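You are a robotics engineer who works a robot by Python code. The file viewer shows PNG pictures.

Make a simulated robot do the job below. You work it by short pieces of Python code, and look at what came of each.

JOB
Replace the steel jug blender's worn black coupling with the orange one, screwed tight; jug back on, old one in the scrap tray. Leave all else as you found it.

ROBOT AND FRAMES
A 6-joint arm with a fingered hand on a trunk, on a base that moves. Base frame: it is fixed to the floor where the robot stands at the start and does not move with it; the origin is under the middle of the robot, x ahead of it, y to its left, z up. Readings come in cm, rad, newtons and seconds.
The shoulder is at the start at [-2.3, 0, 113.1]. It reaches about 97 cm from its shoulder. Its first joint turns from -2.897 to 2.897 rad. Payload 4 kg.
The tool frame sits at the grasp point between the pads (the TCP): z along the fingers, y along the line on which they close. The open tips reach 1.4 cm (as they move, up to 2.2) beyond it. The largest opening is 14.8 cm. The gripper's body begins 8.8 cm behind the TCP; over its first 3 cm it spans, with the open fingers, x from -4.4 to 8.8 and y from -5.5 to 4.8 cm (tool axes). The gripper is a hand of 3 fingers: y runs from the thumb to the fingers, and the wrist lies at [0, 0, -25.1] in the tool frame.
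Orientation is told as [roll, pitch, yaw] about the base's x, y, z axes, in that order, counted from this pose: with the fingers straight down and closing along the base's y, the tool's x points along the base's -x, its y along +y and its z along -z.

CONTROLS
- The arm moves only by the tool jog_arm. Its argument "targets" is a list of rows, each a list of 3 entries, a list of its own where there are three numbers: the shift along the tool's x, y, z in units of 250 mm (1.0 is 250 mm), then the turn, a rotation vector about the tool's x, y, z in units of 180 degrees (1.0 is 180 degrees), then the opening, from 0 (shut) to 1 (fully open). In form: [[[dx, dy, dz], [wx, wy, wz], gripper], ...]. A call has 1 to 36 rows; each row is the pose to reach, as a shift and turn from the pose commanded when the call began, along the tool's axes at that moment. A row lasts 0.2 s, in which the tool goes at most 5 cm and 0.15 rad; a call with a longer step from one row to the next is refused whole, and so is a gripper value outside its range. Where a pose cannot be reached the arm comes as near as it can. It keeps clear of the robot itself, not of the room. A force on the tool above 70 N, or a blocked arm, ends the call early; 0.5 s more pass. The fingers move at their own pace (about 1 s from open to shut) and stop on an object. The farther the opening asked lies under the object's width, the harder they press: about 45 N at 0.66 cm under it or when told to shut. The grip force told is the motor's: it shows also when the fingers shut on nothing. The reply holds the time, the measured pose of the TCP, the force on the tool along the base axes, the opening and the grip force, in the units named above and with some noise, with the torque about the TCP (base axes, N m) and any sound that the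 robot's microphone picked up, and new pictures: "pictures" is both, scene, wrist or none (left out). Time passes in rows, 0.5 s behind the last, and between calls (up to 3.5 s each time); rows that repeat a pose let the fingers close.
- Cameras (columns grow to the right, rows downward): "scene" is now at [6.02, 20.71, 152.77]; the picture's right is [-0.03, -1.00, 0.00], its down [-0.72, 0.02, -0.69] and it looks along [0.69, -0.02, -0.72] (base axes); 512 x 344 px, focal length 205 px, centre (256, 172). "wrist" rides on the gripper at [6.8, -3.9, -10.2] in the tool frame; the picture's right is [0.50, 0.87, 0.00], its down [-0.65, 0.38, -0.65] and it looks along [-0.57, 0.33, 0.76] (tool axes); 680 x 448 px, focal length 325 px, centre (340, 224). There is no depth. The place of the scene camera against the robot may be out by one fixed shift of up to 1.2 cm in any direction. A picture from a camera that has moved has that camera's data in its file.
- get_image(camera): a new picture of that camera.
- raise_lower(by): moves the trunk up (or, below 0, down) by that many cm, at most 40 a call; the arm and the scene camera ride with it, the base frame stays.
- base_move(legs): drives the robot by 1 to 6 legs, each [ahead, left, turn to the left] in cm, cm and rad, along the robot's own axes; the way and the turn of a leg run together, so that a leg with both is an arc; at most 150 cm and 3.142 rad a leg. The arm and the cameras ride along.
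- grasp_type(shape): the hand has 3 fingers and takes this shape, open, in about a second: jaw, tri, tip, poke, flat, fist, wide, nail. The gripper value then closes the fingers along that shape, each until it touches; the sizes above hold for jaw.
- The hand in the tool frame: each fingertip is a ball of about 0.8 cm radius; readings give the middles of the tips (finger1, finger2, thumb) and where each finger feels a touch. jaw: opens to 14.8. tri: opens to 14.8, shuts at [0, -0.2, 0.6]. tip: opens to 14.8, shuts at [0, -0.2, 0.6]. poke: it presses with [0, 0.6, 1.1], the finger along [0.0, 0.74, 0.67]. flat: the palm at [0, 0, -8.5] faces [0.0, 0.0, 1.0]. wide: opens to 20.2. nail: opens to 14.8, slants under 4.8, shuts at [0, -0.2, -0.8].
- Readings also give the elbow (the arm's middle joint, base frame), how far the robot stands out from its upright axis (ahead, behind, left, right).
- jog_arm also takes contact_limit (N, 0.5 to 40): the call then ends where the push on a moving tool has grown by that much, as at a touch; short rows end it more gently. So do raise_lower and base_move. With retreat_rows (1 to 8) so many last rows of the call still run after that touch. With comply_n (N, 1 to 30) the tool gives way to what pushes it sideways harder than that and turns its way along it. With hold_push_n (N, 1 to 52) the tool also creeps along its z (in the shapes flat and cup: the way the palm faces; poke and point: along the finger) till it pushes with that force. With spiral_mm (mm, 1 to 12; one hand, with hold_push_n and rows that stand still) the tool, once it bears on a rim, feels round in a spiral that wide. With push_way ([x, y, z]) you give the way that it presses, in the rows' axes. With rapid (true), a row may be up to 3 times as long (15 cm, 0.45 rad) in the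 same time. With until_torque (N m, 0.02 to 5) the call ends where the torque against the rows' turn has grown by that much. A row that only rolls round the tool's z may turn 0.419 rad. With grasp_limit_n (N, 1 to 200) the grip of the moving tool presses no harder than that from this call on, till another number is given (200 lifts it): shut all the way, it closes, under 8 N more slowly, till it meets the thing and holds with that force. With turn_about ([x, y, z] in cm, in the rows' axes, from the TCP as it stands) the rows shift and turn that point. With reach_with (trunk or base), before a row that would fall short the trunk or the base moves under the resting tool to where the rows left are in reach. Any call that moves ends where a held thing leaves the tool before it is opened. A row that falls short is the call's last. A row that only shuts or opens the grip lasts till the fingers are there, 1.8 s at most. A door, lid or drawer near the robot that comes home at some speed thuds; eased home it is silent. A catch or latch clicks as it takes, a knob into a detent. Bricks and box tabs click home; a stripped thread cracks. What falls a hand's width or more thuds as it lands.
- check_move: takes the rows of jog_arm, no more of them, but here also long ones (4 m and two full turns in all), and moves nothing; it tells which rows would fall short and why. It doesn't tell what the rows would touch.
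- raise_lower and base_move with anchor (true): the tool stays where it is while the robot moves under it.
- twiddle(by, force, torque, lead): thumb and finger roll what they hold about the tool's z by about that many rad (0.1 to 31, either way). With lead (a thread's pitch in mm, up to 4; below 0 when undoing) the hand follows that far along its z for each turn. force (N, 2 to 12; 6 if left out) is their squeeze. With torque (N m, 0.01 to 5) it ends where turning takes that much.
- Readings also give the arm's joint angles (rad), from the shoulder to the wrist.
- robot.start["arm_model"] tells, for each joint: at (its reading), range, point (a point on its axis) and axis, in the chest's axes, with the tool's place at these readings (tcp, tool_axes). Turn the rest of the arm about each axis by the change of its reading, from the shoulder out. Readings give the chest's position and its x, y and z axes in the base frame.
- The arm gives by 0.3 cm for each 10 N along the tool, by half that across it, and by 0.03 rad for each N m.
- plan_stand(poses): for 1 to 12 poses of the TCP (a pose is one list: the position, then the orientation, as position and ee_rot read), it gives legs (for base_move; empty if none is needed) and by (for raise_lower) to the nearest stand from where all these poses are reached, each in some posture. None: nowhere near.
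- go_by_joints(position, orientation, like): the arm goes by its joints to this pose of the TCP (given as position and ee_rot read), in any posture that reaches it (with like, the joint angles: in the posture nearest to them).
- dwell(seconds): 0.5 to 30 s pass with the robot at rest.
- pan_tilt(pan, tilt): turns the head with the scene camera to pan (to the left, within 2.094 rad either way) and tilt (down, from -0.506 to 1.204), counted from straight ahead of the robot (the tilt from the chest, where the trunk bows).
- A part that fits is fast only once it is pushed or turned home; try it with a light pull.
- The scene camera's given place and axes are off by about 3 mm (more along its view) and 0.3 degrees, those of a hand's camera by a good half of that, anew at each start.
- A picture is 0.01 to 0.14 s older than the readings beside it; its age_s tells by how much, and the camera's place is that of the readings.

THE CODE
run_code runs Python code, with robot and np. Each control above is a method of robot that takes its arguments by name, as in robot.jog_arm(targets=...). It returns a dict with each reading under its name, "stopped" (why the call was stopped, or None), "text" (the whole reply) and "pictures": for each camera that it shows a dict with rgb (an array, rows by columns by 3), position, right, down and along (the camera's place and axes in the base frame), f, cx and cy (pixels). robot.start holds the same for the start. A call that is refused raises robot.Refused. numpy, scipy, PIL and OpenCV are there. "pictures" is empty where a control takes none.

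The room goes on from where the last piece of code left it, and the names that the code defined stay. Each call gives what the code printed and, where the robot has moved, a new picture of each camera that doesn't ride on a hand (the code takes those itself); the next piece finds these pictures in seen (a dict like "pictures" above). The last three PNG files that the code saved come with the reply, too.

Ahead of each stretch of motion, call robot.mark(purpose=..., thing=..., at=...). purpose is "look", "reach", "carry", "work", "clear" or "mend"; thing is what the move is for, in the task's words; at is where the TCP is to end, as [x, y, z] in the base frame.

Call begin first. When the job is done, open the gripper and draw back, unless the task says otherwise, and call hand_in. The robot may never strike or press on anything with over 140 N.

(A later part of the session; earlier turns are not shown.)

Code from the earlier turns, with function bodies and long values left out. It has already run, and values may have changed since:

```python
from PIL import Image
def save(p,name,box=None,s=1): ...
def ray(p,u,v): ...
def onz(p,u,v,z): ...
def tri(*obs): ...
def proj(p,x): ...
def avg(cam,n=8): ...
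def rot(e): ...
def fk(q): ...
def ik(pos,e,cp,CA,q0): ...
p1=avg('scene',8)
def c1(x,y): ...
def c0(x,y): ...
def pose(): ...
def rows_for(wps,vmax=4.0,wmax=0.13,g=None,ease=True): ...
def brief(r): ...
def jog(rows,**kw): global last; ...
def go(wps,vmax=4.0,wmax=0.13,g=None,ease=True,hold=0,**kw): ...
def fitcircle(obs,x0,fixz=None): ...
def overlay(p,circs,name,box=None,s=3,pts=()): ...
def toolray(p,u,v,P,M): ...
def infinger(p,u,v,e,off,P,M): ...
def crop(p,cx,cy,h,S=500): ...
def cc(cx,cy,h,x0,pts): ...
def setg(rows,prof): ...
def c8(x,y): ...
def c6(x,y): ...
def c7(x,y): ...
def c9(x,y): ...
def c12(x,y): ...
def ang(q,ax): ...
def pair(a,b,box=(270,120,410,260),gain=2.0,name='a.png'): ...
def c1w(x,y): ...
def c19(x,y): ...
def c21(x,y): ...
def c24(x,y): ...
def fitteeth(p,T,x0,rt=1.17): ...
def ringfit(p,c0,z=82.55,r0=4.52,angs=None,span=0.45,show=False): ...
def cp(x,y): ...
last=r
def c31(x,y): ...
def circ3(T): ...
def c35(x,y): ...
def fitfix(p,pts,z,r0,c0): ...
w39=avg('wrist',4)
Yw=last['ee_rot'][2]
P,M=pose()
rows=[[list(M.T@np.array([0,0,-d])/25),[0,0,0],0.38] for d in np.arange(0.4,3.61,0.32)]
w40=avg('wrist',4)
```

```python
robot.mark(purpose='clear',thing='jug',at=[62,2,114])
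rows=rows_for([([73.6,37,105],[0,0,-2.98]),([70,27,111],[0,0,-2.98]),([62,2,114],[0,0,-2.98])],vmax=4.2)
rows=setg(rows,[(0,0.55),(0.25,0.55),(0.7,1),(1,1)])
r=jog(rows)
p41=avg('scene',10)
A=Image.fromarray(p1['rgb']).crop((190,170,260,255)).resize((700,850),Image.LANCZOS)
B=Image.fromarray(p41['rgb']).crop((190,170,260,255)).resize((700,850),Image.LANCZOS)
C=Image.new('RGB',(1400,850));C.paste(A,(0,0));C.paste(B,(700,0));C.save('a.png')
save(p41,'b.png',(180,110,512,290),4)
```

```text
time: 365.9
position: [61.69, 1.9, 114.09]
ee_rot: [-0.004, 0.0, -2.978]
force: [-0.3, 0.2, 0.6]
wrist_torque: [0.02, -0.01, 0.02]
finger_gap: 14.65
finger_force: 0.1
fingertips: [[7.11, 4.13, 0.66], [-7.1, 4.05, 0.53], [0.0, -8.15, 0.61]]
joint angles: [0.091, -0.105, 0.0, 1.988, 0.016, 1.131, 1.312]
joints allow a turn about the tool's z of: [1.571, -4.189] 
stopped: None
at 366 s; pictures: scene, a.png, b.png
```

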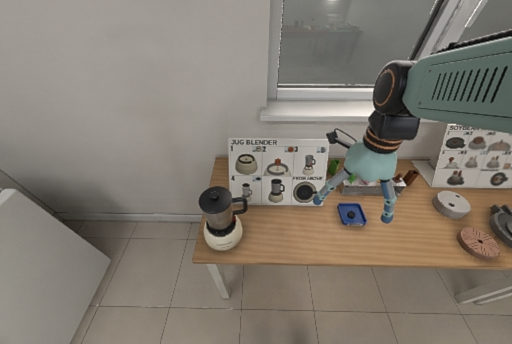

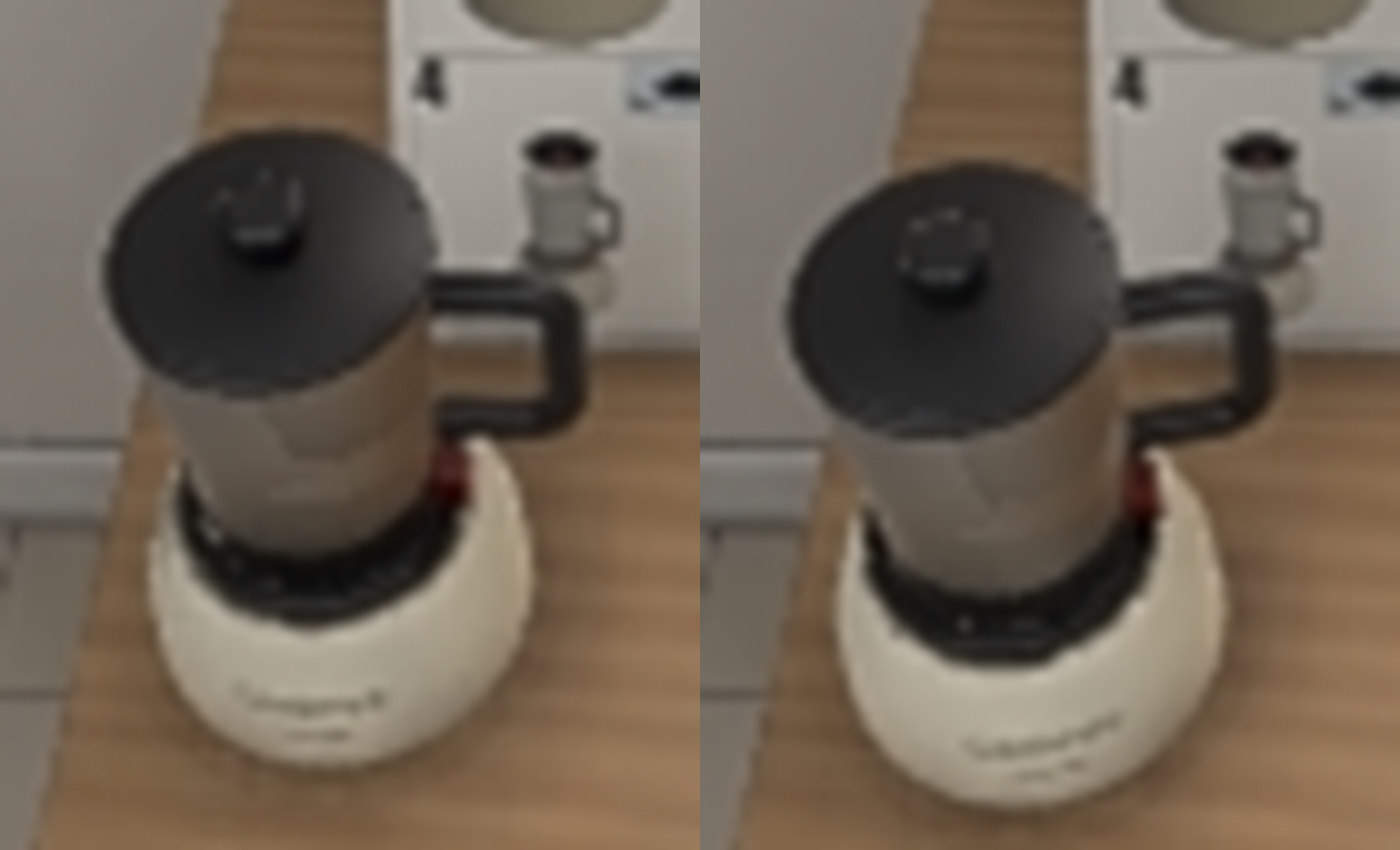

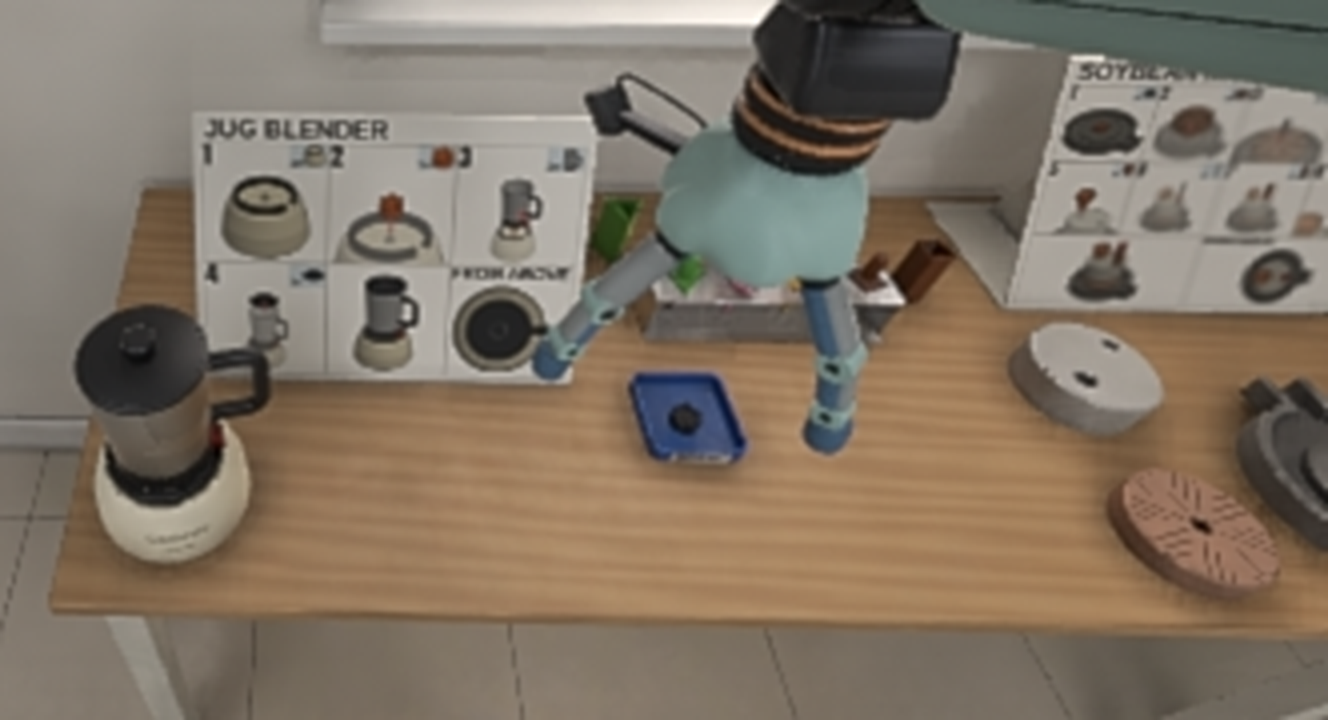

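Request:
hand_in()

```text
Handed in.
```

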